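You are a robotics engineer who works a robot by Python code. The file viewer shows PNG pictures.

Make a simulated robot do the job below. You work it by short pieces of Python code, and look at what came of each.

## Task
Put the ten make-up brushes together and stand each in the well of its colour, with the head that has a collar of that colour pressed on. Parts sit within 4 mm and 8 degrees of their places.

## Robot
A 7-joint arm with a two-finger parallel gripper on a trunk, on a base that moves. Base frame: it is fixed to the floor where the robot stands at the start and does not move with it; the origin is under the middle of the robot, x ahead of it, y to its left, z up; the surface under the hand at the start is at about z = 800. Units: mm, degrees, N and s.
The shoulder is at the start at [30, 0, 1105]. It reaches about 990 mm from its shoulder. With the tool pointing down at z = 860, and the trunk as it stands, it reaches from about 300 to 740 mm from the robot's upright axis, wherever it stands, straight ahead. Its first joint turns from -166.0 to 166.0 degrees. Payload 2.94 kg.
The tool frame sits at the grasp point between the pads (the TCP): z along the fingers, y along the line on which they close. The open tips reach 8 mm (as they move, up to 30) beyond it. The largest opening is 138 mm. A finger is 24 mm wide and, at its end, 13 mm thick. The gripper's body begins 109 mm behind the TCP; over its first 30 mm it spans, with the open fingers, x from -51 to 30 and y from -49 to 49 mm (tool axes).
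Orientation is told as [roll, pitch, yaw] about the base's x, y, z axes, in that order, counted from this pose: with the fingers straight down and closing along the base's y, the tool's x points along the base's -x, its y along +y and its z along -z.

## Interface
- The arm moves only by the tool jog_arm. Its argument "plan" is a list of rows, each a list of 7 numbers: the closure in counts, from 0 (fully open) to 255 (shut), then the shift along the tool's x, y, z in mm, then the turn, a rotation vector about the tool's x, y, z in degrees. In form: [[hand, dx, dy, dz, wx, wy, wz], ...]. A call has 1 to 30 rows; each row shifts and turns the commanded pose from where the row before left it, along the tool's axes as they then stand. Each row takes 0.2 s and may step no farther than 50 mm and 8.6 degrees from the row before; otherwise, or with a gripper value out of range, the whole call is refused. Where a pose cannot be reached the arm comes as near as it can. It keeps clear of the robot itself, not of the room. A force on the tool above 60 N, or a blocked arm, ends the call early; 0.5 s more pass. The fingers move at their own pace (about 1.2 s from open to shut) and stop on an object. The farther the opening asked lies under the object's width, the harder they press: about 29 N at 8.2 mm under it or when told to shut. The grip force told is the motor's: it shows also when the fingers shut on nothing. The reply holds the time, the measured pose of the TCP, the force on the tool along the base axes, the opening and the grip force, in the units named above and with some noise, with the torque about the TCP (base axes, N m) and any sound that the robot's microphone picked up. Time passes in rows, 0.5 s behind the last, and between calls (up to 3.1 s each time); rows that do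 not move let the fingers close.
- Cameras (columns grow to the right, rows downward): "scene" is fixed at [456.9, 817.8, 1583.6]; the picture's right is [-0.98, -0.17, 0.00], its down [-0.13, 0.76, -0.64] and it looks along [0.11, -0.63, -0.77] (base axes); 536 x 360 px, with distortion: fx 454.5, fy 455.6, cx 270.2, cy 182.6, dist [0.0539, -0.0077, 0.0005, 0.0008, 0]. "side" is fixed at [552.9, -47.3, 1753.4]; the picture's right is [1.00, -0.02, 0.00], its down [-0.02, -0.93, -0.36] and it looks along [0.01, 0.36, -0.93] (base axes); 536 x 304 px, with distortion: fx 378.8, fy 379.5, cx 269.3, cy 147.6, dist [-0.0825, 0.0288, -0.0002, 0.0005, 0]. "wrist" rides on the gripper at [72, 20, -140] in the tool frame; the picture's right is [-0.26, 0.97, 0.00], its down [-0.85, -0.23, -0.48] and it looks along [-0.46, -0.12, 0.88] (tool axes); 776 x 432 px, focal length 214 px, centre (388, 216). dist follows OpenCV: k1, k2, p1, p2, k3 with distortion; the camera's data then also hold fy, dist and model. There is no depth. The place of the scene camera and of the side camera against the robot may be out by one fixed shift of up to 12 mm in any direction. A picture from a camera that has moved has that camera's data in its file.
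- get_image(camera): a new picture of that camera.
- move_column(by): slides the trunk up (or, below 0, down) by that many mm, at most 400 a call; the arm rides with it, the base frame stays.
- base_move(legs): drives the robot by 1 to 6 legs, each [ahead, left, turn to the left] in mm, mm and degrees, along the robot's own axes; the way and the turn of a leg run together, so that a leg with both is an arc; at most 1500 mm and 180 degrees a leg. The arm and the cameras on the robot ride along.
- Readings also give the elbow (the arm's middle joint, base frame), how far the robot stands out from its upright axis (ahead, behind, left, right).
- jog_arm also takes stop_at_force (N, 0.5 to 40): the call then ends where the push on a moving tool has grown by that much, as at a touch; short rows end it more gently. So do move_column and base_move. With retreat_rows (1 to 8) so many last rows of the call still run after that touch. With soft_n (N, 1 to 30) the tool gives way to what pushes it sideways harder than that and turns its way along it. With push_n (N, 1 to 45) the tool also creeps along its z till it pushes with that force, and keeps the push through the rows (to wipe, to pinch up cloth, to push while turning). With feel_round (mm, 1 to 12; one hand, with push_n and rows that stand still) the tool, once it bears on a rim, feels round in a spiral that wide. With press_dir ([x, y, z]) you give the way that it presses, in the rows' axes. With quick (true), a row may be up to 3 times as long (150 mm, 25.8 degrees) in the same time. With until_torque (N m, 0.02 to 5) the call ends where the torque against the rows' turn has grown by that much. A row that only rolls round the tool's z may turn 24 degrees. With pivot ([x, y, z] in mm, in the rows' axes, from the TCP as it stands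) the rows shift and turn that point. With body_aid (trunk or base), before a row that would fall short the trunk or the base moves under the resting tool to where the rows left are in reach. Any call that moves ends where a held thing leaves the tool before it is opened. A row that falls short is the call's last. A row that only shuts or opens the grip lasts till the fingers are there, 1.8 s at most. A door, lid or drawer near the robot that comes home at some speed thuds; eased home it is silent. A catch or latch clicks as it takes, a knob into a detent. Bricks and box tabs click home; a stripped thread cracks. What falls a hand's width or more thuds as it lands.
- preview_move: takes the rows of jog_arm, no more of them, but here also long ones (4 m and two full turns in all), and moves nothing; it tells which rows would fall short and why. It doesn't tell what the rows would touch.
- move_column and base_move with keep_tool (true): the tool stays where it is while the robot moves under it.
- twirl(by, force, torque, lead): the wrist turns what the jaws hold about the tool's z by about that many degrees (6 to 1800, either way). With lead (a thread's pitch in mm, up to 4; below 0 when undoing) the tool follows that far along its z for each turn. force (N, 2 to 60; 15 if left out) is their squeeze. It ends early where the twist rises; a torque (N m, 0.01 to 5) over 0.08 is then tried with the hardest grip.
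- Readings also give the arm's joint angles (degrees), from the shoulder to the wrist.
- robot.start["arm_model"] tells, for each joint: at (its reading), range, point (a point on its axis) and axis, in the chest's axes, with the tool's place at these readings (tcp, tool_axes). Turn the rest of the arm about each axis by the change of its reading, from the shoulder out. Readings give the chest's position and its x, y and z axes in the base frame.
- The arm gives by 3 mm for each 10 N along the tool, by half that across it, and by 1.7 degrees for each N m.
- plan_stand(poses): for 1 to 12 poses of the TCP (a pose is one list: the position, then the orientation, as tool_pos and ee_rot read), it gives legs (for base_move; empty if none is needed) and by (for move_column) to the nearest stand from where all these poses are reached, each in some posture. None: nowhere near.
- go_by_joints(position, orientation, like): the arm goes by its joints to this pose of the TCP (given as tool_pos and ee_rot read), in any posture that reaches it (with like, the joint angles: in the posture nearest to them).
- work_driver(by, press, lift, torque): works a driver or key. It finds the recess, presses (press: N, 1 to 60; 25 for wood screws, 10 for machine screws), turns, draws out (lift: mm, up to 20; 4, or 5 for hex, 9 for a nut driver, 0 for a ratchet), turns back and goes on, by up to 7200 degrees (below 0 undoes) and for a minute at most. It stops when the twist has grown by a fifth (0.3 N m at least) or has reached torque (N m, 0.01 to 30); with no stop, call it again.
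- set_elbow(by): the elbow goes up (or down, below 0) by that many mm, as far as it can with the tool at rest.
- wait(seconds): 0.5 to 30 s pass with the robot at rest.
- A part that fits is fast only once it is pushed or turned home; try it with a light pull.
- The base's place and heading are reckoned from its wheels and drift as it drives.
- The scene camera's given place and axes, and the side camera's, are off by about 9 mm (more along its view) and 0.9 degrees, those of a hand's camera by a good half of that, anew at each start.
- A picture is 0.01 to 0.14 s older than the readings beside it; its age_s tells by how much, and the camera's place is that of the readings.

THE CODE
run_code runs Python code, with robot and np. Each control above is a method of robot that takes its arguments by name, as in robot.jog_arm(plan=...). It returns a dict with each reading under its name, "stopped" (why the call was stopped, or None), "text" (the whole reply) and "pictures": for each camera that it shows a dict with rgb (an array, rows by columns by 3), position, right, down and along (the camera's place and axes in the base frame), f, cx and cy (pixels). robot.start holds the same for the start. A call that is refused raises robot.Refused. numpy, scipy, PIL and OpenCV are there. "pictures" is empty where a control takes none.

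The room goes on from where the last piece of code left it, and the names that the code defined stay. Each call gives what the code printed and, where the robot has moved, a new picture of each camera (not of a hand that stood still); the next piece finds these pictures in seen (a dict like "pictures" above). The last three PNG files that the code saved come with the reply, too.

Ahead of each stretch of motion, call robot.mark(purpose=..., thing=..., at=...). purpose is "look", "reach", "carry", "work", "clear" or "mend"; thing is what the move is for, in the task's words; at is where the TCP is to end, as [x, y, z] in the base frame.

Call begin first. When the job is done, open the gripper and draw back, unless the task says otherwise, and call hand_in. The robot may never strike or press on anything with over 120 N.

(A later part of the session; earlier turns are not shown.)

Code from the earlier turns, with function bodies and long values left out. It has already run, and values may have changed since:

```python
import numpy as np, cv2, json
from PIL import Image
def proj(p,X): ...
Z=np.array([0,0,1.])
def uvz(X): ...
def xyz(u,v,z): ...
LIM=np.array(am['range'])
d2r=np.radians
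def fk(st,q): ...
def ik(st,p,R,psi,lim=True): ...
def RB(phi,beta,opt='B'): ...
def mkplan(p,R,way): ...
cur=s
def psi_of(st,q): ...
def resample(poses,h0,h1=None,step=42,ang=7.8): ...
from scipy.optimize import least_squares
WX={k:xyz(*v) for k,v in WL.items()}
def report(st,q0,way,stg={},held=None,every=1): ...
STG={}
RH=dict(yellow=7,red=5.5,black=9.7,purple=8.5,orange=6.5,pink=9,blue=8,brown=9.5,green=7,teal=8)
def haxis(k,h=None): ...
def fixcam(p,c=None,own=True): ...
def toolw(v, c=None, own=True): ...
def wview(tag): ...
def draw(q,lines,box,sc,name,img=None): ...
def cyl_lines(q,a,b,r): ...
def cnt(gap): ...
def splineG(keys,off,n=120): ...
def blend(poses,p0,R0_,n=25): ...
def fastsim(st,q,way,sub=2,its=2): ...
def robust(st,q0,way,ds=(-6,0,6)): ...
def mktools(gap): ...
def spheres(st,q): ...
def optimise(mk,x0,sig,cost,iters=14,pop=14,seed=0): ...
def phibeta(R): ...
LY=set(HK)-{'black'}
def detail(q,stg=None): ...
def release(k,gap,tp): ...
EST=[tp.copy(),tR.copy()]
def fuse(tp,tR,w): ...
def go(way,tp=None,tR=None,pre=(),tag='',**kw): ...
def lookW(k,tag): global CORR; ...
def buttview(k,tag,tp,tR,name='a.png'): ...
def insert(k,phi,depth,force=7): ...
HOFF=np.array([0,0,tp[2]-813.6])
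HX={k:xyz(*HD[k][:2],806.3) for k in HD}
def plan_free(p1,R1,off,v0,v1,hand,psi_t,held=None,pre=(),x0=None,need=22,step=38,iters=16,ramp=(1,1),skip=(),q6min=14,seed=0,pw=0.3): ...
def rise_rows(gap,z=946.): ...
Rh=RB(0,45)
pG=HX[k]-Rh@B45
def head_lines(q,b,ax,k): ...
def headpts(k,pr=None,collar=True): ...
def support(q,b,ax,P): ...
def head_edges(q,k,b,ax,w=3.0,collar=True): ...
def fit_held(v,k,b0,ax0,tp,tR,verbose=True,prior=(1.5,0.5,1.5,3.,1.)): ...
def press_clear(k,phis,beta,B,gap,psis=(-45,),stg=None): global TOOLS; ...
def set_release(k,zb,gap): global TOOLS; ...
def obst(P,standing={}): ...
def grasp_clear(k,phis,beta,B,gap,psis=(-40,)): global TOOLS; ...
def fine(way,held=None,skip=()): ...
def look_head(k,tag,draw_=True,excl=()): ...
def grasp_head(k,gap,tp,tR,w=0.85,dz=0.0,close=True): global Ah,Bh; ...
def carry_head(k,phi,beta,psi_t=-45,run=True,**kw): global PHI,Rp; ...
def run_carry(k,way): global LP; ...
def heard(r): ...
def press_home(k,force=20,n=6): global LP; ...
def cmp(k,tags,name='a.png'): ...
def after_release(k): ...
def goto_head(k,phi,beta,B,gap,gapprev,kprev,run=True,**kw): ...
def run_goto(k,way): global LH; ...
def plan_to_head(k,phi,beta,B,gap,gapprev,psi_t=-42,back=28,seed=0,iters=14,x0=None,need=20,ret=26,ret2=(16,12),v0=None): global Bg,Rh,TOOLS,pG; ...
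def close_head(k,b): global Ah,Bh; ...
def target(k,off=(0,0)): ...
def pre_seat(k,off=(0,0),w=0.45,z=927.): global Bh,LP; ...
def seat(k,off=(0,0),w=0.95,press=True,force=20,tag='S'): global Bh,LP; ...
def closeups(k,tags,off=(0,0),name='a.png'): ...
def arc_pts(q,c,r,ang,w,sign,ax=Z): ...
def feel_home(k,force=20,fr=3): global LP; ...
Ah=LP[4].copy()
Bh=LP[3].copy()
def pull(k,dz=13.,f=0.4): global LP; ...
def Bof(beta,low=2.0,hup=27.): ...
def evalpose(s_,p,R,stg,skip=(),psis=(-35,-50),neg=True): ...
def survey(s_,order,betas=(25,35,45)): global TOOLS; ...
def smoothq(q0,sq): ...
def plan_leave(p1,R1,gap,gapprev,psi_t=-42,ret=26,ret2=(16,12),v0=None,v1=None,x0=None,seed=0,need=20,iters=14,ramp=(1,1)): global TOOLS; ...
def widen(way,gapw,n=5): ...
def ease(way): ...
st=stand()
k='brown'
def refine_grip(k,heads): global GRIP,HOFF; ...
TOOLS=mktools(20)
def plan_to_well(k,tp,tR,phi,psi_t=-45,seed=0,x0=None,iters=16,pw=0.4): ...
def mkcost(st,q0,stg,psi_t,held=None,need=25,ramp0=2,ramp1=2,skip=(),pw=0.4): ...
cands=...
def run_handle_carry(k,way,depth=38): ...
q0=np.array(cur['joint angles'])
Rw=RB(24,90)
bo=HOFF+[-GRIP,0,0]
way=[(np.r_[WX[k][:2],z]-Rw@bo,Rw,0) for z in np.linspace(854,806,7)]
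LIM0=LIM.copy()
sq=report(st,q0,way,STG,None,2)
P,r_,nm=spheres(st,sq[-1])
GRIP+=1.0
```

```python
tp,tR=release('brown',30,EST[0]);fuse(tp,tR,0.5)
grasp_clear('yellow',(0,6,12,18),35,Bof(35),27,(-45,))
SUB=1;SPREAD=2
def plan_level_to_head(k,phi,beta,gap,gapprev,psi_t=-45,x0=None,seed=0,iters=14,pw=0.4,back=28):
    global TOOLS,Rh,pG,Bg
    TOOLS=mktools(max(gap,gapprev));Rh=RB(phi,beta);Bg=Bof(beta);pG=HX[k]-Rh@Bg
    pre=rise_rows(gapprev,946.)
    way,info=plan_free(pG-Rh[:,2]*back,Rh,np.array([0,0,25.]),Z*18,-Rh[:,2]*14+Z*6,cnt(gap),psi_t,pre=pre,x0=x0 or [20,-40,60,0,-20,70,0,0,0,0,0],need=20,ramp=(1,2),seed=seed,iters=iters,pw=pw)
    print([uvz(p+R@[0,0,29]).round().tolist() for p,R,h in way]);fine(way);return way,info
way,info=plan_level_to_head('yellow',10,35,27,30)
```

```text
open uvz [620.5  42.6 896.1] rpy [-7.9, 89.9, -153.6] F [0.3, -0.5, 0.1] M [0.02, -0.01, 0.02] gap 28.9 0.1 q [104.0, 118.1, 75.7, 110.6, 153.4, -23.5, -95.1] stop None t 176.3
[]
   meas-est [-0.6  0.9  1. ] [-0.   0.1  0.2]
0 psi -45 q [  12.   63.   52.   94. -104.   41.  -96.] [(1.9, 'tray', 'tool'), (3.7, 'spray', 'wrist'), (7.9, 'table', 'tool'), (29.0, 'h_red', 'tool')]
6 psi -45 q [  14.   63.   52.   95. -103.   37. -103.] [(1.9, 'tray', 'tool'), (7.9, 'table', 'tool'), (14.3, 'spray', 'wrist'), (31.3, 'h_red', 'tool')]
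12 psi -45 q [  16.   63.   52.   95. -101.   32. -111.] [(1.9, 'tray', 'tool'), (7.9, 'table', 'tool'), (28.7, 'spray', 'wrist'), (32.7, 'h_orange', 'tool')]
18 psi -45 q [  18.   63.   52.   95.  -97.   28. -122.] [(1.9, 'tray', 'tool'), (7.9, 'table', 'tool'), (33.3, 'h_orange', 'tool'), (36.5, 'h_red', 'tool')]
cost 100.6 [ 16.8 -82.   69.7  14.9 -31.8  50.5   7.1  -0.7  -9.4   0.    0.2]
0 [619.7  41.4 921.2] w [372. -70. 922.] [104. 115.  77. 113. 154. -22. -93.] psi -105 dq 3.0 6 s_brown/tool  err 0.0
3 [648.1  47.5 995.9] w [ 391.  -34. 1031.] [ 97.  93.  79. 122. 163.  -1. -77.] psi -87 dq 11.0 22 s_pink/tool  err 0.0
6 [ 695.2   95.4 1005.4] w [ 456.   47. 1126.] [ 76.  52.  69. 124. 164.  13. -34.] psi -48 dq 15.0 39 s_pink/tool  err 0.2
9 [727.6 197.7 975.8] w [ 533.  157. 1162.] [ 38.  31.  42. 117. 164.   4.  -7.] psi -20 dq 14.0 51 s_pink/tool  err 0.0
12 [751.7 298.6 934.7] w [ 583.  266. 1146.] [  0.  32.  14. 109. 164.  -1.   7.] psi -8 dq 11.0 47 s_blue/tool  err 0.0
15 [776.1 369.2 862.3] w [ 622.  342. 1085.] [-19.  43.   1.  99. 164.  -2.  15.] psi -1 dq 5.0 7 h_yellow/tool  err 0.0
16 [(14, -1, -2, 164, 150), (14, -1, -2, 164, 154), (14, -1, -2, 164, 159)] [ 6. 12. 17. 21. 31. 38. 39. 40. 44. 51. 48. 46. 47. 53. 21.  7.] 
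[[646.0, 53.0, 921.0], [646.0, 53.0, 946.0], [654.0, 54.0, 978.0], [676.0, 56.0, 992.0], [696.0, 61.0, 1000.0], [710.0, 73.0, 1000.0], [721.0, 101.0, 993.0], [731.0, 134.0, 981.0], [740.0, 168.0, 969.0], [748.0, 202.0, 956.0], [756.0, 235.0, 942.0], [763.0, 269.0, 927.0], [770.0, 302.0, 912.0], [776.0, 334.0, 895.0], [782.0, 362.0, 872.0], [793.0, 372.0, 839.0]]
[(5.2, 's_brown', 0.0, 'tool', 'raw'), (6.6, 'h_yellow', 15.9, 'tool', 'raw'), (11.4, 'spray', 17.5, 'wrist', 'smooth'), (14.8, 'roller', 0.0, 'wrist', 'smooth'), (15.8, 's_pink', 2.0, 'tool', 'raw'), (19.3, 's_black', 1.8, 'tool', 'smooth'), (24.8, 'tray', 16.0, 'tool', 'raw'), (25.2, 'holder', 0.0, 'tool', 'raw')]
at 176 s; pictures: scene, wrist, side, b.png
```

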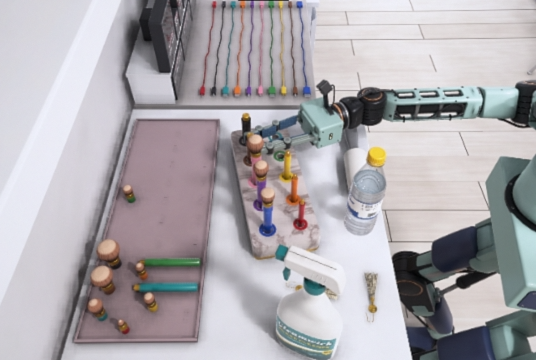

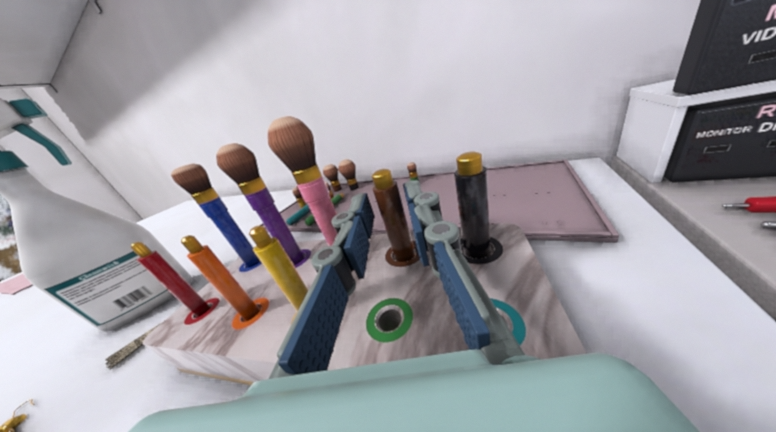

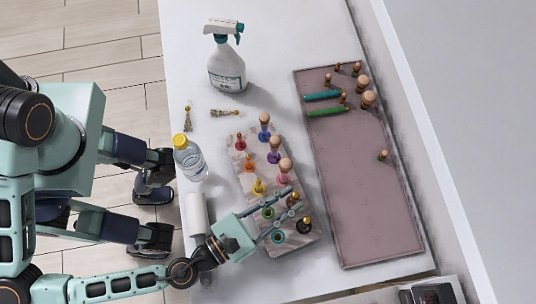

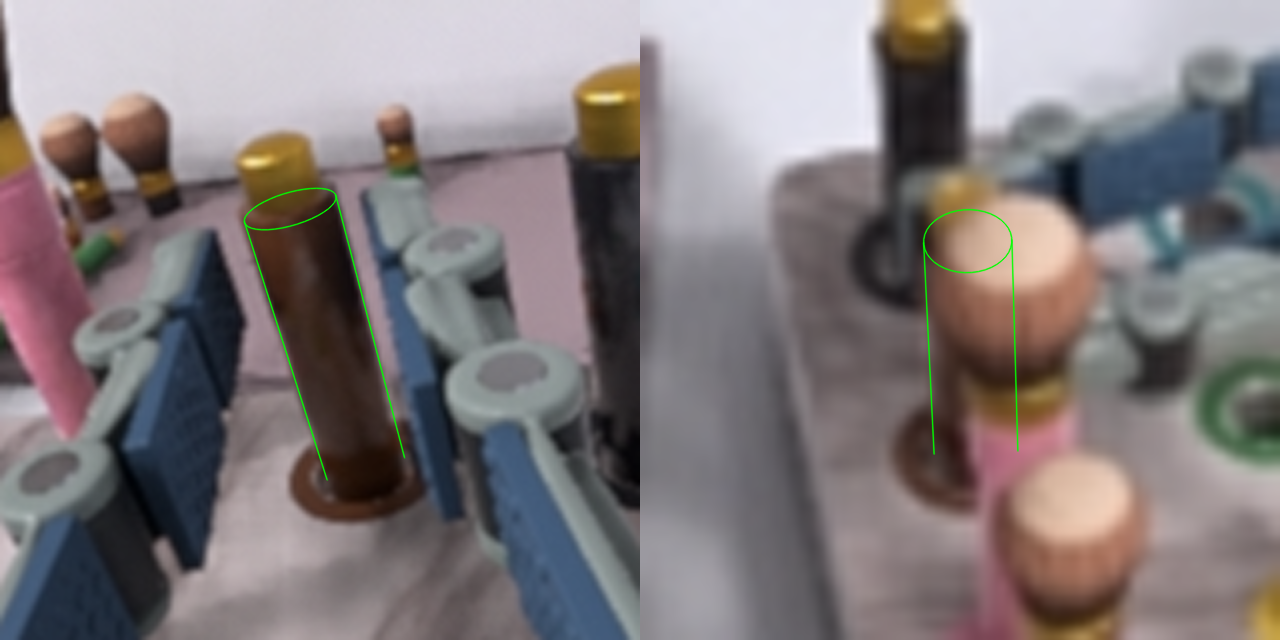

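```python
q0=np.array(cur['joint angles'])
def keys_path(keys,hand,off=np.array([0,0,25.]),step=38,ang=7.2,tp=None,tR=None):
    return resample(blend(splineG(keys,off,70),tp,tR,15),hand,step=step,ang=ang)
def plan_keys(k,phi,beta,gap,gapprev,x0,psi_t=-45,seed=0,iters=16,pw=0.4,back=28,q6min=18):
    global TOOLS,Rh,pG,Bg
    TOOLS=mktools(max(gap,gapprev));Rh=RB(phi,beta);Bg=Bof(beta);pG=HX[k]-Rh@Bg;off=np.array([0,0,25.])
    pre=rise_rows(gapprev,946.);qs=fastsim(st,q0,pre)[-1];p0,R0_=pre[-1][:2];g0=uvz(p0+R0_@off);ph,b=phibeta(R0_);g1=uvz(pG+Rh@(off-[0,0,back]));g1b=uvz(pG+Rh@(off-[0,0,back+14])+Z*6)
    def mk(x):
        keys=[(*g0,ph,b),(g0[0]+x[0],g0[1]+x[1],g0[2]+25+x[2],ph+x[3],b+x[4]),(x[5],x[6],x[7],x[8],x[9]),(x[10],x[11],x[12],x[13],x[14]),(*g1b,phi,beta),(*g1,phi,beta)]
        return keys_path(keys,cnt(gap),tp=p0,tR=R0_)
    c0=mkcost(st,qs,STG,psi_t,None,need=20,ramp0=1,ramp1=2,pw=pw)
    def cost(way):
        sq=fastsim(st,qs,way,1,3);return c0(way)+1.5*max(0,q6min+sq[:,5].max())
    b_=optimise(mk,x0,[8,8,8,4,4,15,15,10,8,6,15,20,10,8,5],cost,seed=seed,iters=iters);print(round(b_[0],1),b_[1]);way=pre+mk(b_[1])
    report(st,q0,way,STG,None,2);print(robust(st,q0,way,(-4,-2,0,2)));fine(way);return way
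way=plan_keys('yellow',14,35,27,30,[8,-3,5,-3,-10, 720,60,965,0,55, 765,220,935,0,36])
```

```text
122.1 [  8.   -3.5   3.1  -0.9  -6.7 697.6  55.9 984.   13.1  48.  728.1 219.8 948.7   7.6  32.6]
0 [619.7  41.4 921.2] w [372. -70. 922.] [104. 115.  77. 113. 154. -22. -93.] psi -105 dq 3.0 6 s_brown/tool  err 0.0
2 [627.6  38.3 976.7] w [ 379.  -69. 1008.] [100.  99.  80. 118. 158. -14. -82.] psi -92 dq 13.0 21 s_pink/tool  err 0.0
4 [645.   41.  988.8] w [ 405.  -47. 1082.] [ 93.  76.  77. 120. 164.  -6. -70.] psi -72 dq 12.0 25 s_pink/tool  err 0.0
6 [664.2  46.2 997. ] w [ 445.  -17. 1146.] [ 84.  55.  72. 118. 164.  -6. -50.] psi -51 dq 10.0 28 s_pink/tool  err 0.0
8 [ 686.9   66.1 1000. ] w [ 502.   28. 1196.] [ 67.  38.  61. 112. 164. -12. -31.] psi -34 dq 10.0 34 s_pink/tool  err 0.0
10 [700.2 136.6 989. ] w [ 541.  112. 1208.] [ 45.  29.  46. 111. 164. -15. -14.] psi -21 dq 11.0 44 s_pink/tool  err 0.0
12 [712.1 206.5 973.2] w [ 566.  187. 1202.] [ 25.  27.  32. 110. 161. -15.  -0.] psi -14 dq 10.0 61 s_purple/tool  err 0.0
14 [728.7 273.2 949.8] w [ 582.  250. 1177.] [  8.  29.  21. 109. 158. -11.  10.] psi -10 dq 8.0 61 s_blue/tool  err 0.0
16 [748.3 335.1 917.6] w [ 598.  302. 1142.] [ -5.  34.  14. 106. 156.  -7.  15.] psi -8 dq 6.0 49 spray/tool  err 0.0
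18 [776.6 366.8 862.3] w [ 625.  329. 1085.] [-12.  44.   8.  99. 155.  -3.  17.] psi -5 dq 5.0 7 h_yellow/tool  err 0.0
[(11, -5, -3, 164, 146), (11, -5, -3, 164, 150), (11, -5, -3, 164, 154), (11, -5, -3, 164, 155)]
[(5.2, 's_brown', 0.0, 'tool', 'raw'), (6.8, 'h_yellow', 20.5, 'tool', 'smooth'), (14.8, 'roller', 0.0, 'wrist', 'smooth'), (15.8, 's_pink', 2.0, 'tool', 'raw'), (19.3, 's_black', 1.8, 'tool', 'smooth'), (23.2, 'spray', 18.9, 'wrist', 'raw'), (24.8, 'tray', 19.0, 'tool', 'raw'), (25.2, 'holder', 0.0, 'tool', 'raw')]
at 176 s; pictures: none, as the robot has not moved
```

```python
TOOLS=mktools(30)
Rh=RB(14,35);Bg=Bof(35);pG=HX['yellow']-Rh@Bg
def jointpath(qa,qb,n=16):
    for t in np.linspace(0,1,n+1):
        q=qa+(qb-qa)*t;p,R=fk(st,q)[:2];print(round(t,2),uvz(p+R@[0,0,29]).round(),np.round(phibeta(R)),'psi',round(psi_of(st,q)),detail(q)[:2])
for ztop in(946,985):
    pre=rise_rows(30,ztop);qa=fastsim(st,q0,pre)[-1]
    qb=[q for q in ik(st,pG-Rh[:,2]*60+Z*30,Rh,-45) if q[5]<0][0];print(qa.round(),qb.round());jointpath(qa,qb,12)
```

```text
[103. 112.  79. 115. 155. -20. -90.] [ 25.  54.  61. 103.  89. -34.  60.]
0.0 [646.  53. 946.] [24. 90.] psi -103 [(11.6, 's_brown', 'tool'), (15.8, 's_pink', 'tool')]
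0.08 [658. 101. 916.] [31. 83.] psi -98 [(-9.1, 's_brown', 'tool'), (-3.2, 's_pink', 'tool')]
0.17 [663. 144. 887.] [35. 76.] psi -93 [(-5.3, 's_yellow', 'tool'), (6.0, 's_pink', 'tool')]
0.25 [665. 180. 860.] [37. 68.] psi -87 [(-14.9, 's_pink', 'tool'), (-9.3, 's_purple', 'tool')]
0.33 [666. 208. 837.] [38. 59.] psi -82 [(-6.9, 's_pink', 'tool'), (-5.5, 'holder', 'tool')]
0.42 [667. 231. 818.] [36. 51.] psi -77 [(-21.9, 's_pink', 'tool'), (-11.8, 's_yellow', 'tool')]
0.5 [671. 248. 805.] [34. 43.] psi -72 [(-13.3, 'table', 'tool'), (-8.8, 's_purple', 'tool')]
0.58 [679. 262. 798.] [30. 37.] psi -67 [(-18.2, 'table', 'tool'), (-17.7, 's_purple', 'tool')]
0.67 [691. 276. 799.] [27. 32.] psi -63 [(-23.8, 's_purple', 'tool'), (-14.8, 'table', 'tool')]
0.75 [709. 290. 809.] [24. 29.] psi -58 [(-6.2, 's_blue', 'tool'), (-4.8, 's_purple', 'tool')]
0.83 [730. 309. 828.] [20. 29.] psi -54 [(4.5, 's_blue', 'tool'), (12.5, 'tray', 'tool')]
0.92 [753. 334. 857.] [17. 31.] psi -49 [(40.4, 's_blue', 'tool'), (42.4, 'tray', 'tool')]
1.0 [775. 366. 895.] [14. 35.] psi -45 [(42.3, 'spray', 'tool'), (50.4, 'h_yellow', 'tool')]
[102. 108.  82. 117. 157. -18. -87.] [ 25.  54.  61. 103.  89. -34.  60.]
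0.0 [646.  53. 985.] [24. 90.] psi -101 [(15.5, 's_pink', 'tool'), (49.3, 's_brown', 'tool')]
0.08 [660. 102. 953.] [30. 83.] psi -96 [(-10.5, 's_pink', 'tool'), (17.9, 's_brown', 'tool')]
0.17 [667. 146. 923.] [35. 76.] psi -91 [(4.3, 's_pink', 'tool'), (7.3, 's_purple', 'tool')]
0.25 [671. 183. 893.] [37. 68.] psi -86 [(-14.6, 's_purple', 'tool'), (-10.5, 's_pink', 'tool')]
0.33 [672. 214. 867.] [37. 60.] psi -81 [(-9.6, 's_pink', 'tool'), (-4.8, 's_yellow', 'tool')]
0.42 [673. 238. 845.] [36. 52.] psi -76 [(-8.9, 's_pink', 'tool'), (-8.2, 's_purple', 'tool')]
0.5 [676. 257. 828.] [34. 44.] psi -71 [(-5.8, 's_purple', 'tool'), (-4.2, 's_orange', 'tool')]
0.58 [683. 272. 818.] [30. 38.] psi -67 [(-16.6, 's_purple', 'tool'), (-5.7, 's_blue', 'tool')]
0.67 [694. 285. 815.] [27. 33.] psi -62 [(-9.9, 's_purple', 'tool'), (-3.6, 's_blue', 'tool')]
0.75 [710. 298. 821.] [24. 30.] psi -58 [(-4.3, 's_blue', 'tool'), (4.9, 's_purple', 'tool')]
0.83 [730. 315. 836.] [20. 29.] psi -53 [(5.6, 's_blue', 'tool'), (20.0, 'tray', 'tool')]
0.92 [752. 337. 861.] [17. 31.] psi -49 [(43.4, 's_blue', 'tool'), (46.1, 'tray', 'tool')]
1.0 [775. 366. 895.] [14. 35.] psi -45 [(42.3, 'spray', 'tool'), (50.4, 'h_yellow', 'tool')]
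at 176 s; pictures: none, as the robot has not moved
```

```python
for be in(25,30):
    for ps in(-15,-30):
        print(be,ps);grasp_clear('yellow',(-6,0,6),be,Bof(be),27,(ps,))
way=plan_keys('yellow',0,25,27,30,[8,-3,0,-6,-12, 700,50,965,-10,40, 750,220,930,-12,20],psi_t=-30,pw=0.3,q6min=14)
```

```text
25 -15
-6 psi -15 q [ -11.   53.   19.   83.  -48.   29. -125.] [(1.8, 'tray', 'tool'), (7.8, 'table', 'tool'), (27.9, 'h_red', 'tool'), (30.3, 'spray', 'fore')]
0 psi -15 q [ -10.   52.   19.   84.  -45.   27. -134.] [(1.8, 'tray', 'tool'), (7.8, 'table', 'tool'), (30.0, 'h_red', 'tool'), (33.4, 'h_orange', 'tool')]
6 psi -15 q [  -8.   52.   19.   85.  -40.   24. -145.] [(1.8, 'tray', 'tool'), (7.8, 'table', 'tool'), (32.3, 'h_red', 'tool'), (32.9, 'h_orange', 'tool')]
25 -30
-6 psi -30 q [  -1.   57.   36.   83.  -68.   38. -115.] [(1.8, 'tray', 'tool'), (7.8, 'table', 'tool'), (27.9, 'h_red', 'tool'), (33.6, 'spray', 'fore')]
0 psi -30 q [   1.   57.   37.   84.  -66.   35. -123.] [(1.8, 'tray', 'tool'), (7.8, 'table', 'tool'), (30.0, 'h_red', 'tool'), (33.4, 'h_orange', 'tool')]
6 psi -30 q [   3.   57.   37.   85.  -63.   32. -132.] [(1.8, 'tray', 'tool'), (7.8, 'table', 'tool'), (32.3, 'h_red', 'tool'), (32.9, 'h_orange', 'tool')]
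30 -15
-6 psi -15 q [ -11.   51.   19.   88.  -65.   25. -108.] [(1.9, 'tray', 'tool'), (7.9, 'table', 'tool'), (11.2, 'spray', 'fore'), (27.4, 'h_red', 'tool')]
0 psi -15 q [  -9.   51.   19.   90.  -63.   21. -116.] [(1.9, 'tray', 'tool'), (7.9, 'table', 'tool'), (18.9, 'spray', 'fore'), (29.4, 'h_red', 'tool')]
6 psi -15 q [  -7.   51.   20.   90.  -57.   18. -128.] [(1.9, 'tray', 'tool'), (7.9, 'table', 'tool'), (28.7, 'spray', 'wrist'), (31.7, 'h_red', 'tool')]
30 -30
-6 psi -30 q [   0.   56.   37.   88.  -81.   35. -102.] [(1.9, 'tray', 'tool'), (7.9, 'table', 'tool'), (15.4, 'spray', 'fore'), (27.4, 'h_red', 'tool')]
0 psi -30 q [   2.   56.   37.   90.  -80.   31. -109.] [(1.9, 'tray', 'tool'), (7.9, 'table', 'tool'), (22.0, 'spray', 'wrist'), (29.4, 'h_red', 'tool')]
6 psi -30 q [   4.   56.   37.   90.  -78.   28. -117.] [(1.9, 'tray', 'tool'), (7.9, 'table', 'tool'), (28.8, 'spray', 'wrist'), (31.7, 'h_red', 'tool')]
91.7 [ 11.5 -34.2  -1.7   6.8  -6.7 684.   49.1 981.    5.6  14.2 743.7 237.6 935.2 -19.8  22.3]
0 [619.7  41.4 921.2] w [372. -70. 922.] [104. 115.  77. 113. 154. -22. -93.] psi -105 dq 3.0 6 s_brown/tool  err 0.0
2 [629.1  12.  965.9] w [ 393. -122.  986.] [ 98. 105.  83. 106. 158. -30. -86.] psi -98 dq 10.0 28 s_brown/tool  err 0.0
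4 [640.2   6.3 980.9] w [ 416. -123. 1064.] [ 93.  87.  82. 106. 159. -28. -75.] psi -83 dq 9.0 36 s_brown/tool  err 0.0
6 [646.4  10.8 989.4] w [ 441.  -96. 1132.] [ 88.  69.  77. 107. 160. -25. -63.] psi -65 dq 9.0 39 s_brown/tool  err 0.0
8 [652.3  17.1 996. ] w [ 477.  -60. 1189.] [ 80.  52.  70. 106. 162. -27. -50.] psi -49 dq 8.0 42 s_brown/tool  err 0.0
10 [ 659.1   25.1 1001. ] w [ 524.  -21. 1233.] [ 67.  41.  61. 101. 161. -35. -36.] psi -36 dq 7.0 45 s_brown/tool  err 0.0
12 [ 668.2   36.2 1004.3] w [ 581.   17. 1261.] [ 52.  37.  50.  92. 157. -47. -21.] psi -29 dq 8.0 41 s_pink/tool  err 0.0
14 [ 685.7   68.4 1002.1] w [ 615.   68. 1265.] [ 40.  36.  43.  89. 155. -50.  -3.] psi -24 dq 10.0 36 s_pink/tool  err 0.0
16 [705.8 137.8 986.9] w [ 622.  154. 1245.] [ 28.  33.  36.  95. 151. -43.  21.] psi -19 dq 12.0 43 s_pink/tool  err 0.0
18 [724.9 207.  968.9] w [ 632.  238. 1223.] [ 13.  33.  29.  96. 145. -39.  42.] psi -16 dq 10.0 50 cab/wrist  err 0.0
20 [743.6 275.2 947.1] w [ 642.  307. 1197.] [  2.  36.  25.  94. 139. -37.  53.] psi -15 dq 4.0 62 cab/wrist  err 0.0
22 [759.3 342.5 920.9] w [ 648.  356. 1169.] [ -3.  41.  26.  92. 135. -34.  51.] psi -17 dq 3.0 49 h_yellow/tool  err 0.0
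24 [782.3 375.3 865.5] w [ 667.  375. 1112.] [ -6.  49.  25.  87. 130. -29.  49.] psi -18 dq 5.0 6 h_yellow/tool  err 0.0
[(12, -23, -32, 153, 124), (12, -21, -31, 157, 127), (12, -18, -29, 162, 131), (12, -17, -29, 164, 132)]
[(5.2, 'h_yellow', 24.8, 'tool', 'raw'), (5.2, 's_brown', 0.0, 'tool', 'raw'), (14.8, 'roller', 0.0, 'wrist', 'smooth'), (15.8, 's_pink', 2.0, 'tool', 'raw'), (18.1, 's_black', 3.0, 'tool', 'smooth'), (25.2, 'holder', 0.0, 'tool', 'raw'), (27.2, 'tray', 25.0, 'tool', 'raw')]
at 176 s; pictures: none, as the robot has not moved
```

```python
wayA=way
way=plan_keys('yellow',0,25,27,30,[12,-20,0,-2,-10, 700,40,975,-8,35, 750,215,935,-15,24],psi_t=-22,pw=0.15,q6min=14,seed=3,iters=20)
```

```text
83.9 [ 23.4 -12.4  10.3   8.8 -14.  692.2  71.9 974.   18.1  21.6 741.4 233.4 926.7   2.2  20.5]
0 [619.7  41.4 921.2] w [372. -70. 922.] [104. 115.  77. 113. 154. -22. -93.] psi -105 dq 3.0 6 s_brown/tool  err 0.0
2 [631.5  32.8 966.9] w [395. -98. 993.] [ 98. 103.  82. 110. 158. -25. -85.] psi -96 dq 9.0 25 s_pink/tool  err 0.0
4 [649.4  26.7 989.3] w [ 433. -113. 1077.] [ 91.  85.  82. 106. 160. -29. -74.] psi -81 dq 9.0 37 s_pink/tool  err 0.0
6 [657.4  31.6 994.2] w [ 462.  -86. 1143.] [ 85.  68.  77. 105. 160. -28. -62.] psi -65 dq 9.0 38 s_pink/tool  err 0.0
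8 [664.2  39.8 997.8] w [ 501.  -47. 1197.] [ 76.  52.  70. 103. 161. -31. -50.] psi -49 dq 7.0 35 s_pink/tool  err 0.0
10 [672.6  52.1 999.2] w [ 551.   -1. 1237.] [ 62.  42.  60.  98. 159. -39. -36.] psi -36 dq 8.0 29 s_pink/tool  err 0.0
12 [691.8  91.3 991.8] w [ 597.   67. 1245.] [ 46.  37.  49.  95. 156. -42. -16.] psi -28 dq 11.0 32 s_pink/tool  err 0.0
14 [712.1 161.9 972.5] w [ 617.  151. 1227.] [ 32.  35.  42.  97. 152. -38.   3.] psi -23 dq 9.0 55 s_pink/tool  err 0.0
16 [732.2 231.8 950.6] w [ 637.  228. 1205.] [ 18.  37.  35.  95. 148. -36.  19.] psi -20 dq 7.0 62 cab/wrist  err 0.0
18 [749.7 302.6 929.7] w [ 648.  301. 1182.] [  6.  39.  29.  93. 143. -33.  31.] psi -18 dq 6.0 74 h_yellow/tool  err 0.0
20 [769.  368.5 899.1] w [ 655.  368. 1146.] [ -6.  44.  23.  90. 138. -30.  43.] psi -15 dq 6.0 26 h_yellow/tool  err 0.0
21 [782.3 375.3 865.5] w [ 667.  375. 1112.] [ -9.  48.  20.  87. 136. -28.  46.] psi -15 dq 5.0 6 h_yellow/tool  err 0.0
[(11, -20, -30, 152, 129), (11, -17, -29, 156, 132), (11, -15, -28, 161, 136), (11, -13, -27, 164, 139)]
[(5.2, 'h_yellow', 22.5, 'tool', 'smooth'), (5.2, 's_brown', 0.0, 'tool', 'raw'), (14.8, 'roller', 0.0, 'wrist', 'smooth'), (15.8, 's_pink', 2.0, 'tool', 'raw'), (19.3, 's_black', 1.8, 'tool', 'smooth'), (25.2, 'holder', 0.0, 'tool', 'raw'), (27.2, 'tray', 22.0, 'tool', 'raw')]
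at 176 s; pictures: none, as the robot has not moved
```

```python
k='yellow';run_goto('yellow',way);print('psi',psi_of(st,np.array(cur['joint angles'])),detail(np.array(cur['joint angles'])))
```

```text
Pyellow uvz [787.6 374.6 866.9] rpy [0.2, 24.7, -169.9] F [-0.3, -0.7, -0.7] M [0.02, 0.03, 0.01] gap 27.0 0.0 q [1.5, 53.2, 36.9, 85.6, 118.1, -36.2, 54.8] stop None t 181.3
view shift [-0.1 -1.2 -0.1] [-0.27, -0.13, -0.09] {'yellow': (48, 0.33), 'red': (30, 0.41), 'orange': (35, 0.27), 'black': (36, 0.2), 'brown': (47, 0.46), 'green': (29, 0.32), 'teal': (53, 0.56)}
tcp [787.7 374.1 866.3] [-0.4 -0.1 -0.2] head in tool [-4.5 -1.6 64. ]
psi -28.73956299289031 [(3.8, 'h_yellow', 'tool'), (28.3, 'tray', 'tool'), (34.3, 'table', 'tool'), (35.5, 'h_orange', 'tool')]
at 181 s; pictures: scene, wrist, side, a.png
```

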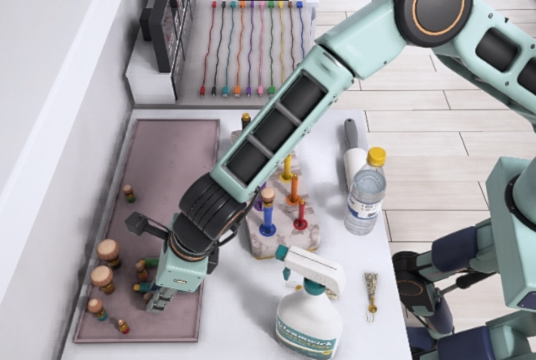

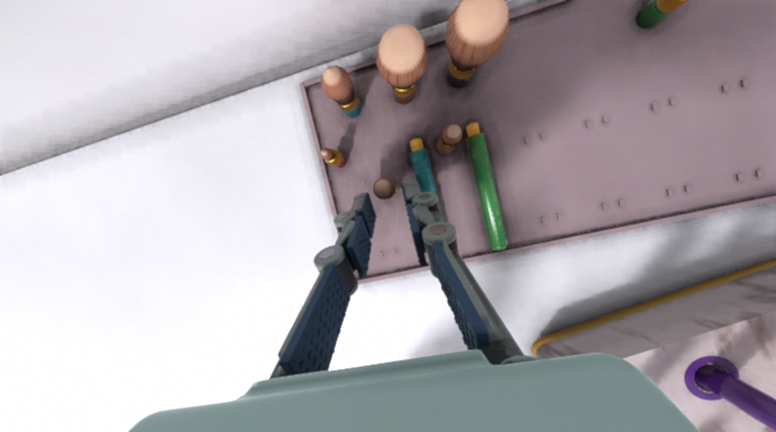

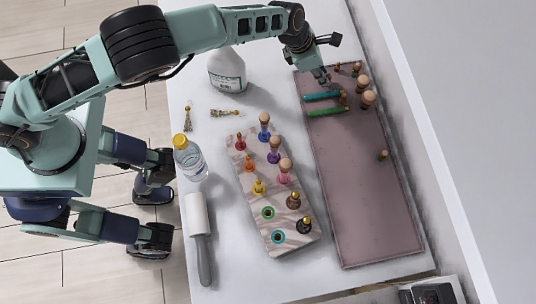

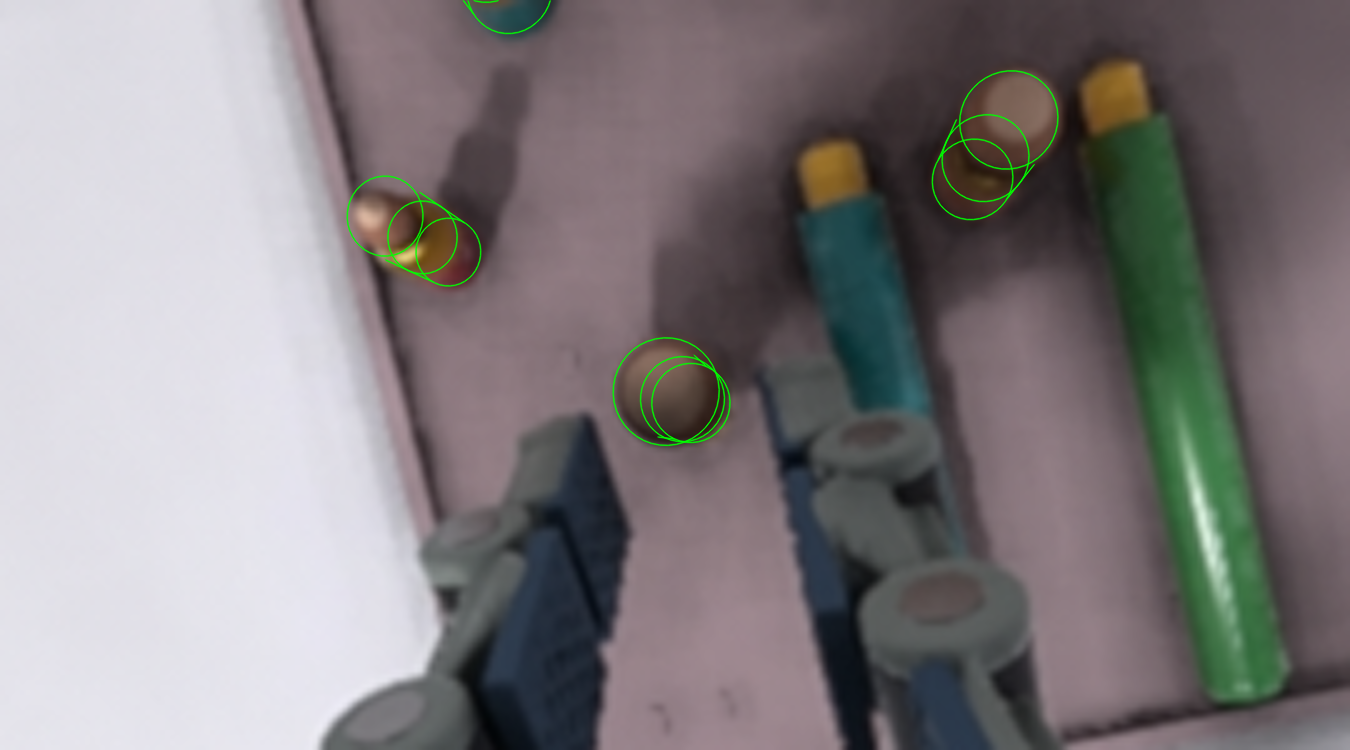

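```python
v=wview('Pyellow');q=fixcam(v);L=head_lines(q,HX['yellow'],Z,'yellow')
for h in LY:
    c,d_,r_=haxis(h);L+=cyl_lines(q,c-d_*55,c+d_*50,r_)
v2=dict(q);v2['rgb']=np.clip(v['f32']*1.7-30,0,255).astype(np.uint8)
Image.fromarray(np.hstack([draw(v2,L,(360,160,440,215),10,None),draw(v2,[],(360,160,440,215),10,None)])).save('a.png')
print(proj(q,q['position']-Z*100))
```

```text
[[410.5 200.5]]
at 181 s; pictures: a.png
```

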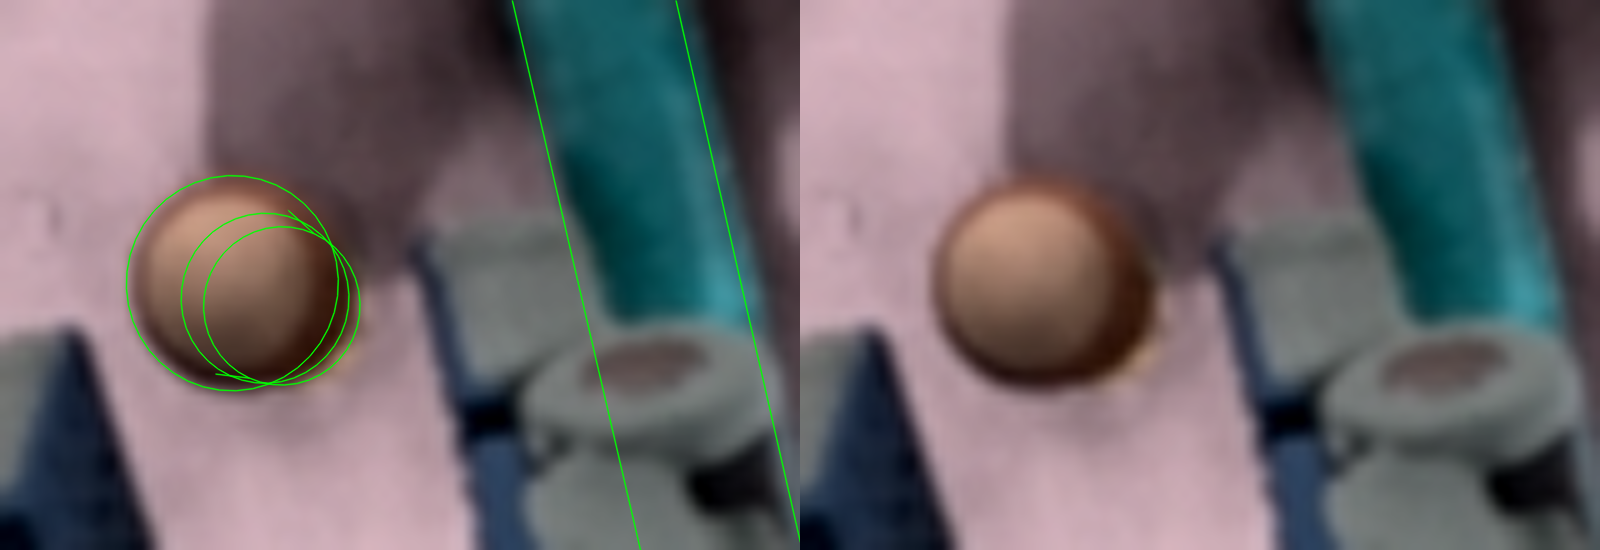

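```python
ok=grasp_head('yellow',23,*LH,w=0.7,dz=0.3);print(ok)
press_clear('yellow',(-8,0,8,16),25,Bh,27,(-35,))
```

```text
meas-est [ 5.4 -1.2  0.8] [-0.4  0.1  0. ]
in uvz [791.7 376.3 838.8] rpy [0.2, 24.7, -169.9] F [-0.2, 0.4, 0.1] M [0.01, -0.01, -0.03] gap 22.6 0.1 q [0.0, 56.4, 34.9, 84.0, 116.1, -34.3, 56.4] stop None t 182.9
view shift [ 0.3 -1.   0.3] [-0.11, -0.18, 0.08] {'yellow': (29, 0.72), 'red': (31, 0.45), 'orange': (20, 0.23), 'black': (26, 0.21), 'brown': (32, 0.36), 'teal': (55, 0.55)}
tcp [793.4 374.4 838.1] [-0.3 -0.1 -0.2] head in tool [ 2.2 -1.  36. ]
   meas-est [-0.7 -0.8 -2.4] [-0.4  0.1  0.1]
close uvz [791.7 376.4 839. ] rpy [-0.4, 24.7, -170.2] F [0.7, 0.6, -0.6] M [0.01, -0.05, 0.01] gap 16.5 28.7 q [0.4, 56.4, 35.2, 84.2, 116.3, -33.9, 56.2] stop None t 183.6
['mean force: [-0.28, -0.06, 0.1]']
held [ 2.  -1.6 36. ] tilt [-0.6  1.7] n 34 collar 16 res 0.37
Bh [ 2.  -1.6 36. ] 2RC 15.6
True
-8 psi -35 q [  79.   35.   77.  132.  -70.   30. -134.] [(27.4, 's_orange', 'tool'), (44.8, 's_pink', 'tool')]
0 psi -35 q [  80.   35.   76.  130.  -61.   27. -152.] [(29.8, 's_orange', 'tool'), (47.1, 's_pink', 'tool')]
8 psi -35 q [  81.   36.   74.  128.  -51.   26. -171.] [(30.9, 's_orange', 'tool'), (48.9, 's_pink', 'tool')]
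16 psi -35 q [ 81.  36.  72. 126. -40.  27. 170.] [(30.8, 's_orange', 'tool'), (49.1, 's_pink', 'tool')]
at 184 s; pictures: scene, wrist, side, a.png, b.png
```

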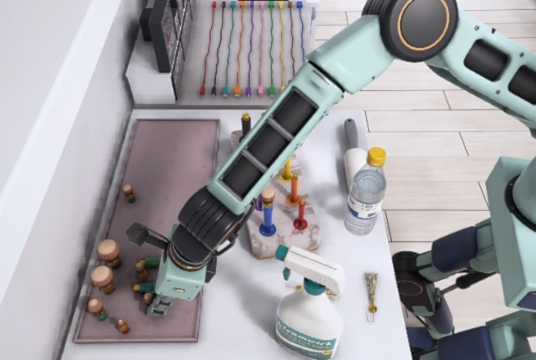

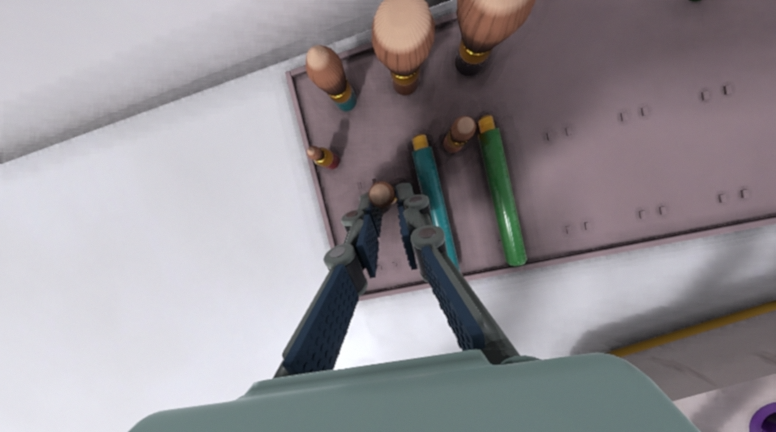

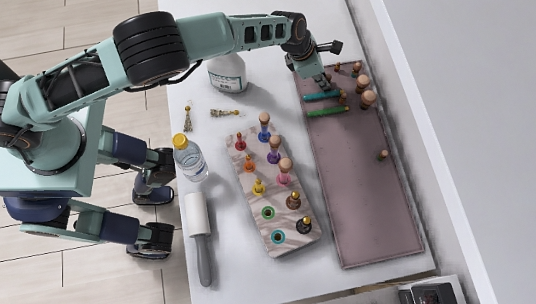

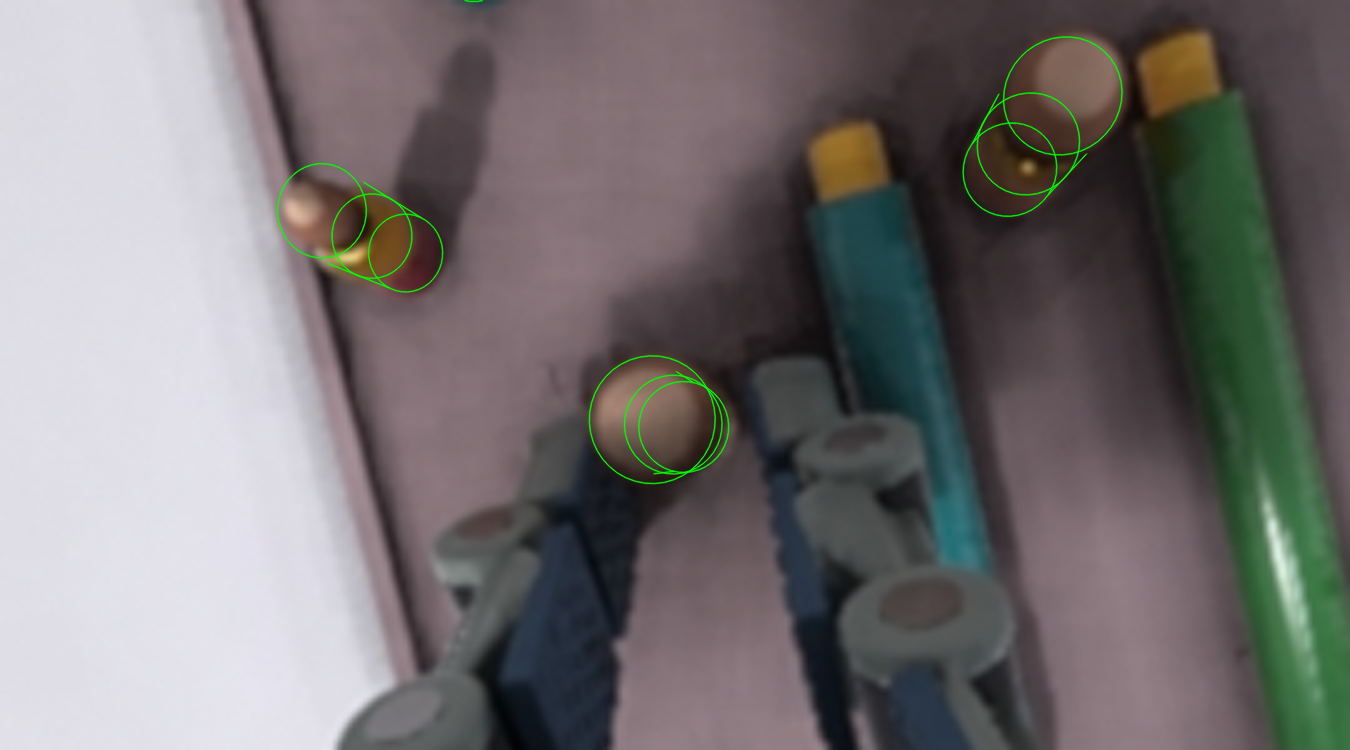

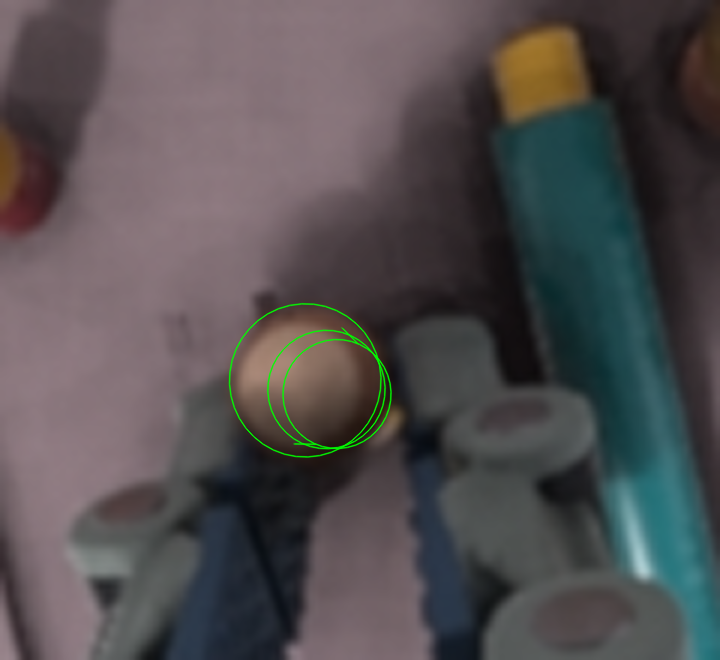

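```python
_fit_held=fit_held
def fit_held(v,k,b0,ax0,tp,tR,verbose=True,prior=(.7,.12,.7,1.2,.2),collar=False):
    q=fixcam(v);P=headpts(k);x=np.zeros(5);e1=np.cross([0,1.,0],ax0)
    if prior[1]<1: prior=(prior[0],0.12,prior[2],prior[3],0.2)
    def mk(x):
        a=ax0+d2r(x[3])*e1+d2r(x[4])*np.array([0,1.,0]);a/=np.linalg.norm(a);return b0+x[:3],a
    for w in(3,2,1.5):
        b,a=mk(x);E=head_edges(q,k,tp+tR@b,tR@a,w)
        if not collar: E=E[E[:,2]>3]
        def fun(x):
            b,a=mk(x);return np.r_[x/np.array(prior),(support(q,tp+tR@b,tR@a,P)[0][E[:,0].astype(int)]-E[:,1])/0.8]
        o=least_squares(fun,x,loss='soft_l1');x=o.x
    b,a=mk(x)
    if verbose: print('held',b,'tilt',x[3:],'n',len(E),'res',np.std(o.fun[5:]*0.8).round(2))
    return b,a
v=wview('Kyellow');tp,tR=toolw(v);Bh,_=fit_held(v,'yellow',np.array([2.2,0,36]),Ah,tp,tR)
SUB=1;SPREAD=2
way=carry_head('yellow',-2,25,psi_t=-38,x0=[0,-10,70,0,-10,70,0,0,0,0,0],zh=933.)
```

```text
held [ 2.1  0.  36.1] tilt [0.1 0. ] n 10 res 0.16
cost 64.6 [  3.9  -0.3  71.9 -10.8 -15.2  90.5  12.9  -9.6  10.5   0.1  -0. ]
0 [789.2 369.1 874.5] w [ 667.  359. 1117.] [  4.  52.  37.  88. 117. -32.  54.] psi -29 dq 5.0 36 h_orange/tool (34.9, 'tray') err 0.0
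3 [735.  302.4 943.1] w [ 584.  246. 1162.] [ 28.  39.  48. 109. 119. -15.  44.] psi -29 dq 10.0 52 s_blue/tool (95.4, 'h_orange') err 0.0
6 [671.5 229.5 997.7] w [ 515.  162. 1210.] [ 60.  39.  73. 119. 128. -19.  25.] psi -38 dq 10.0 46 s_purple/tool (68.9, 's_blue') err 0.0
9 [ 599.6  151.8 1027. ] w [ 449.   97. 1247.] [ 85.  42.  90. 124. 133. -29.  14.] psi -46 dq 7.0 24 s_pink/tool (28.4, 's_purple') err 0.0
12 [546.8  98.2 964.8] w [ 432.  102. 1211.] [ 82.  31.  78. 130. 127. -27.  24.] psi -31 dq 10.0 13 s_yellow/tool (6.7, 's_yellow') err 0.0
13 [(11, -32, -28, 131, 114), (11, -31, -27, 133, 117), (11, -30, -26, 135, 119)] [36. 46. 67. 52. 58. 60. 47. 32. 22. 24. 24. 34. 13.] [ 35.  52.  69.  95. 113.  89.  69.  49.  30.  28.  22.  32.   7.]
[[807.0, 370.0, 843.0], [793.0, 354.0, 872.0], [776.0, 333.0, 895.0], [757.0, 310.0, 915.0], [737.0, 286.0, 935.0], [716.0, 263.0, 953.0], [694.0, 238.0, 971.0], [671.0, 213.0, 986.0], [647.0, 187.0, 996.0], [621.0, 159.0, 999.0], [595.0, 131.0, 988.0], [572.0, 106.0, 968.0], [564.0, 98.0, 933.0]]
[(-2.4, 'H:tray', 0.0, 'smooth'), (-0.6, 'tray', 0.0, 'tool', 'smooth'), (3.6, 'H:table', 0.0, 'smooth'), (5.4, 'table', 0.0, 'tool', 'smooth'), (6.7, 'H:s_yellow', 14.5, 'smooth'), (13.0, 's_yellow', 14.5, 'tool', 'smooth'), (20.2, 'H:s_pink', 11.8, 'smooth'), (20.6, 's_purple', 9.5, 'tool', 'smooth'), (21.8, 's_pink', 11.2, 'tool', 'smooth'), (25.5, 'H:s_purple', 10.9, 'smooth')]
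hover uvz [544.8 100.4 964.3] rpy [-0.6, 25.0, -172.2] F [0.0, 0.2, 0.2] M [-0.02, 0.0, 0.01] gap 16.5 28.2 q [82.8, 30.7, 78.5, 130.2, 127.3, -26.7, 24.2] stop None t 186.7
rings {'black': 44, 'teal': 72, 'brown': 54, 'green': 72, 'purple': 60, 'blue': 63, 'red': 65} shift [ 0.1 -0.5  0.5]
held [ 2.3 -0.1 35. ] tilt [ 0.2 -0.2] n 30 res 0.22
head bottom [562.2  99.5 932.4] prior [562.5  99.4 931.4] well [563.9  97.6 844.3] axis [ -0.9  -0.4 100. ]
at 187 s; pictures: scene, wrist, side, a.png
```

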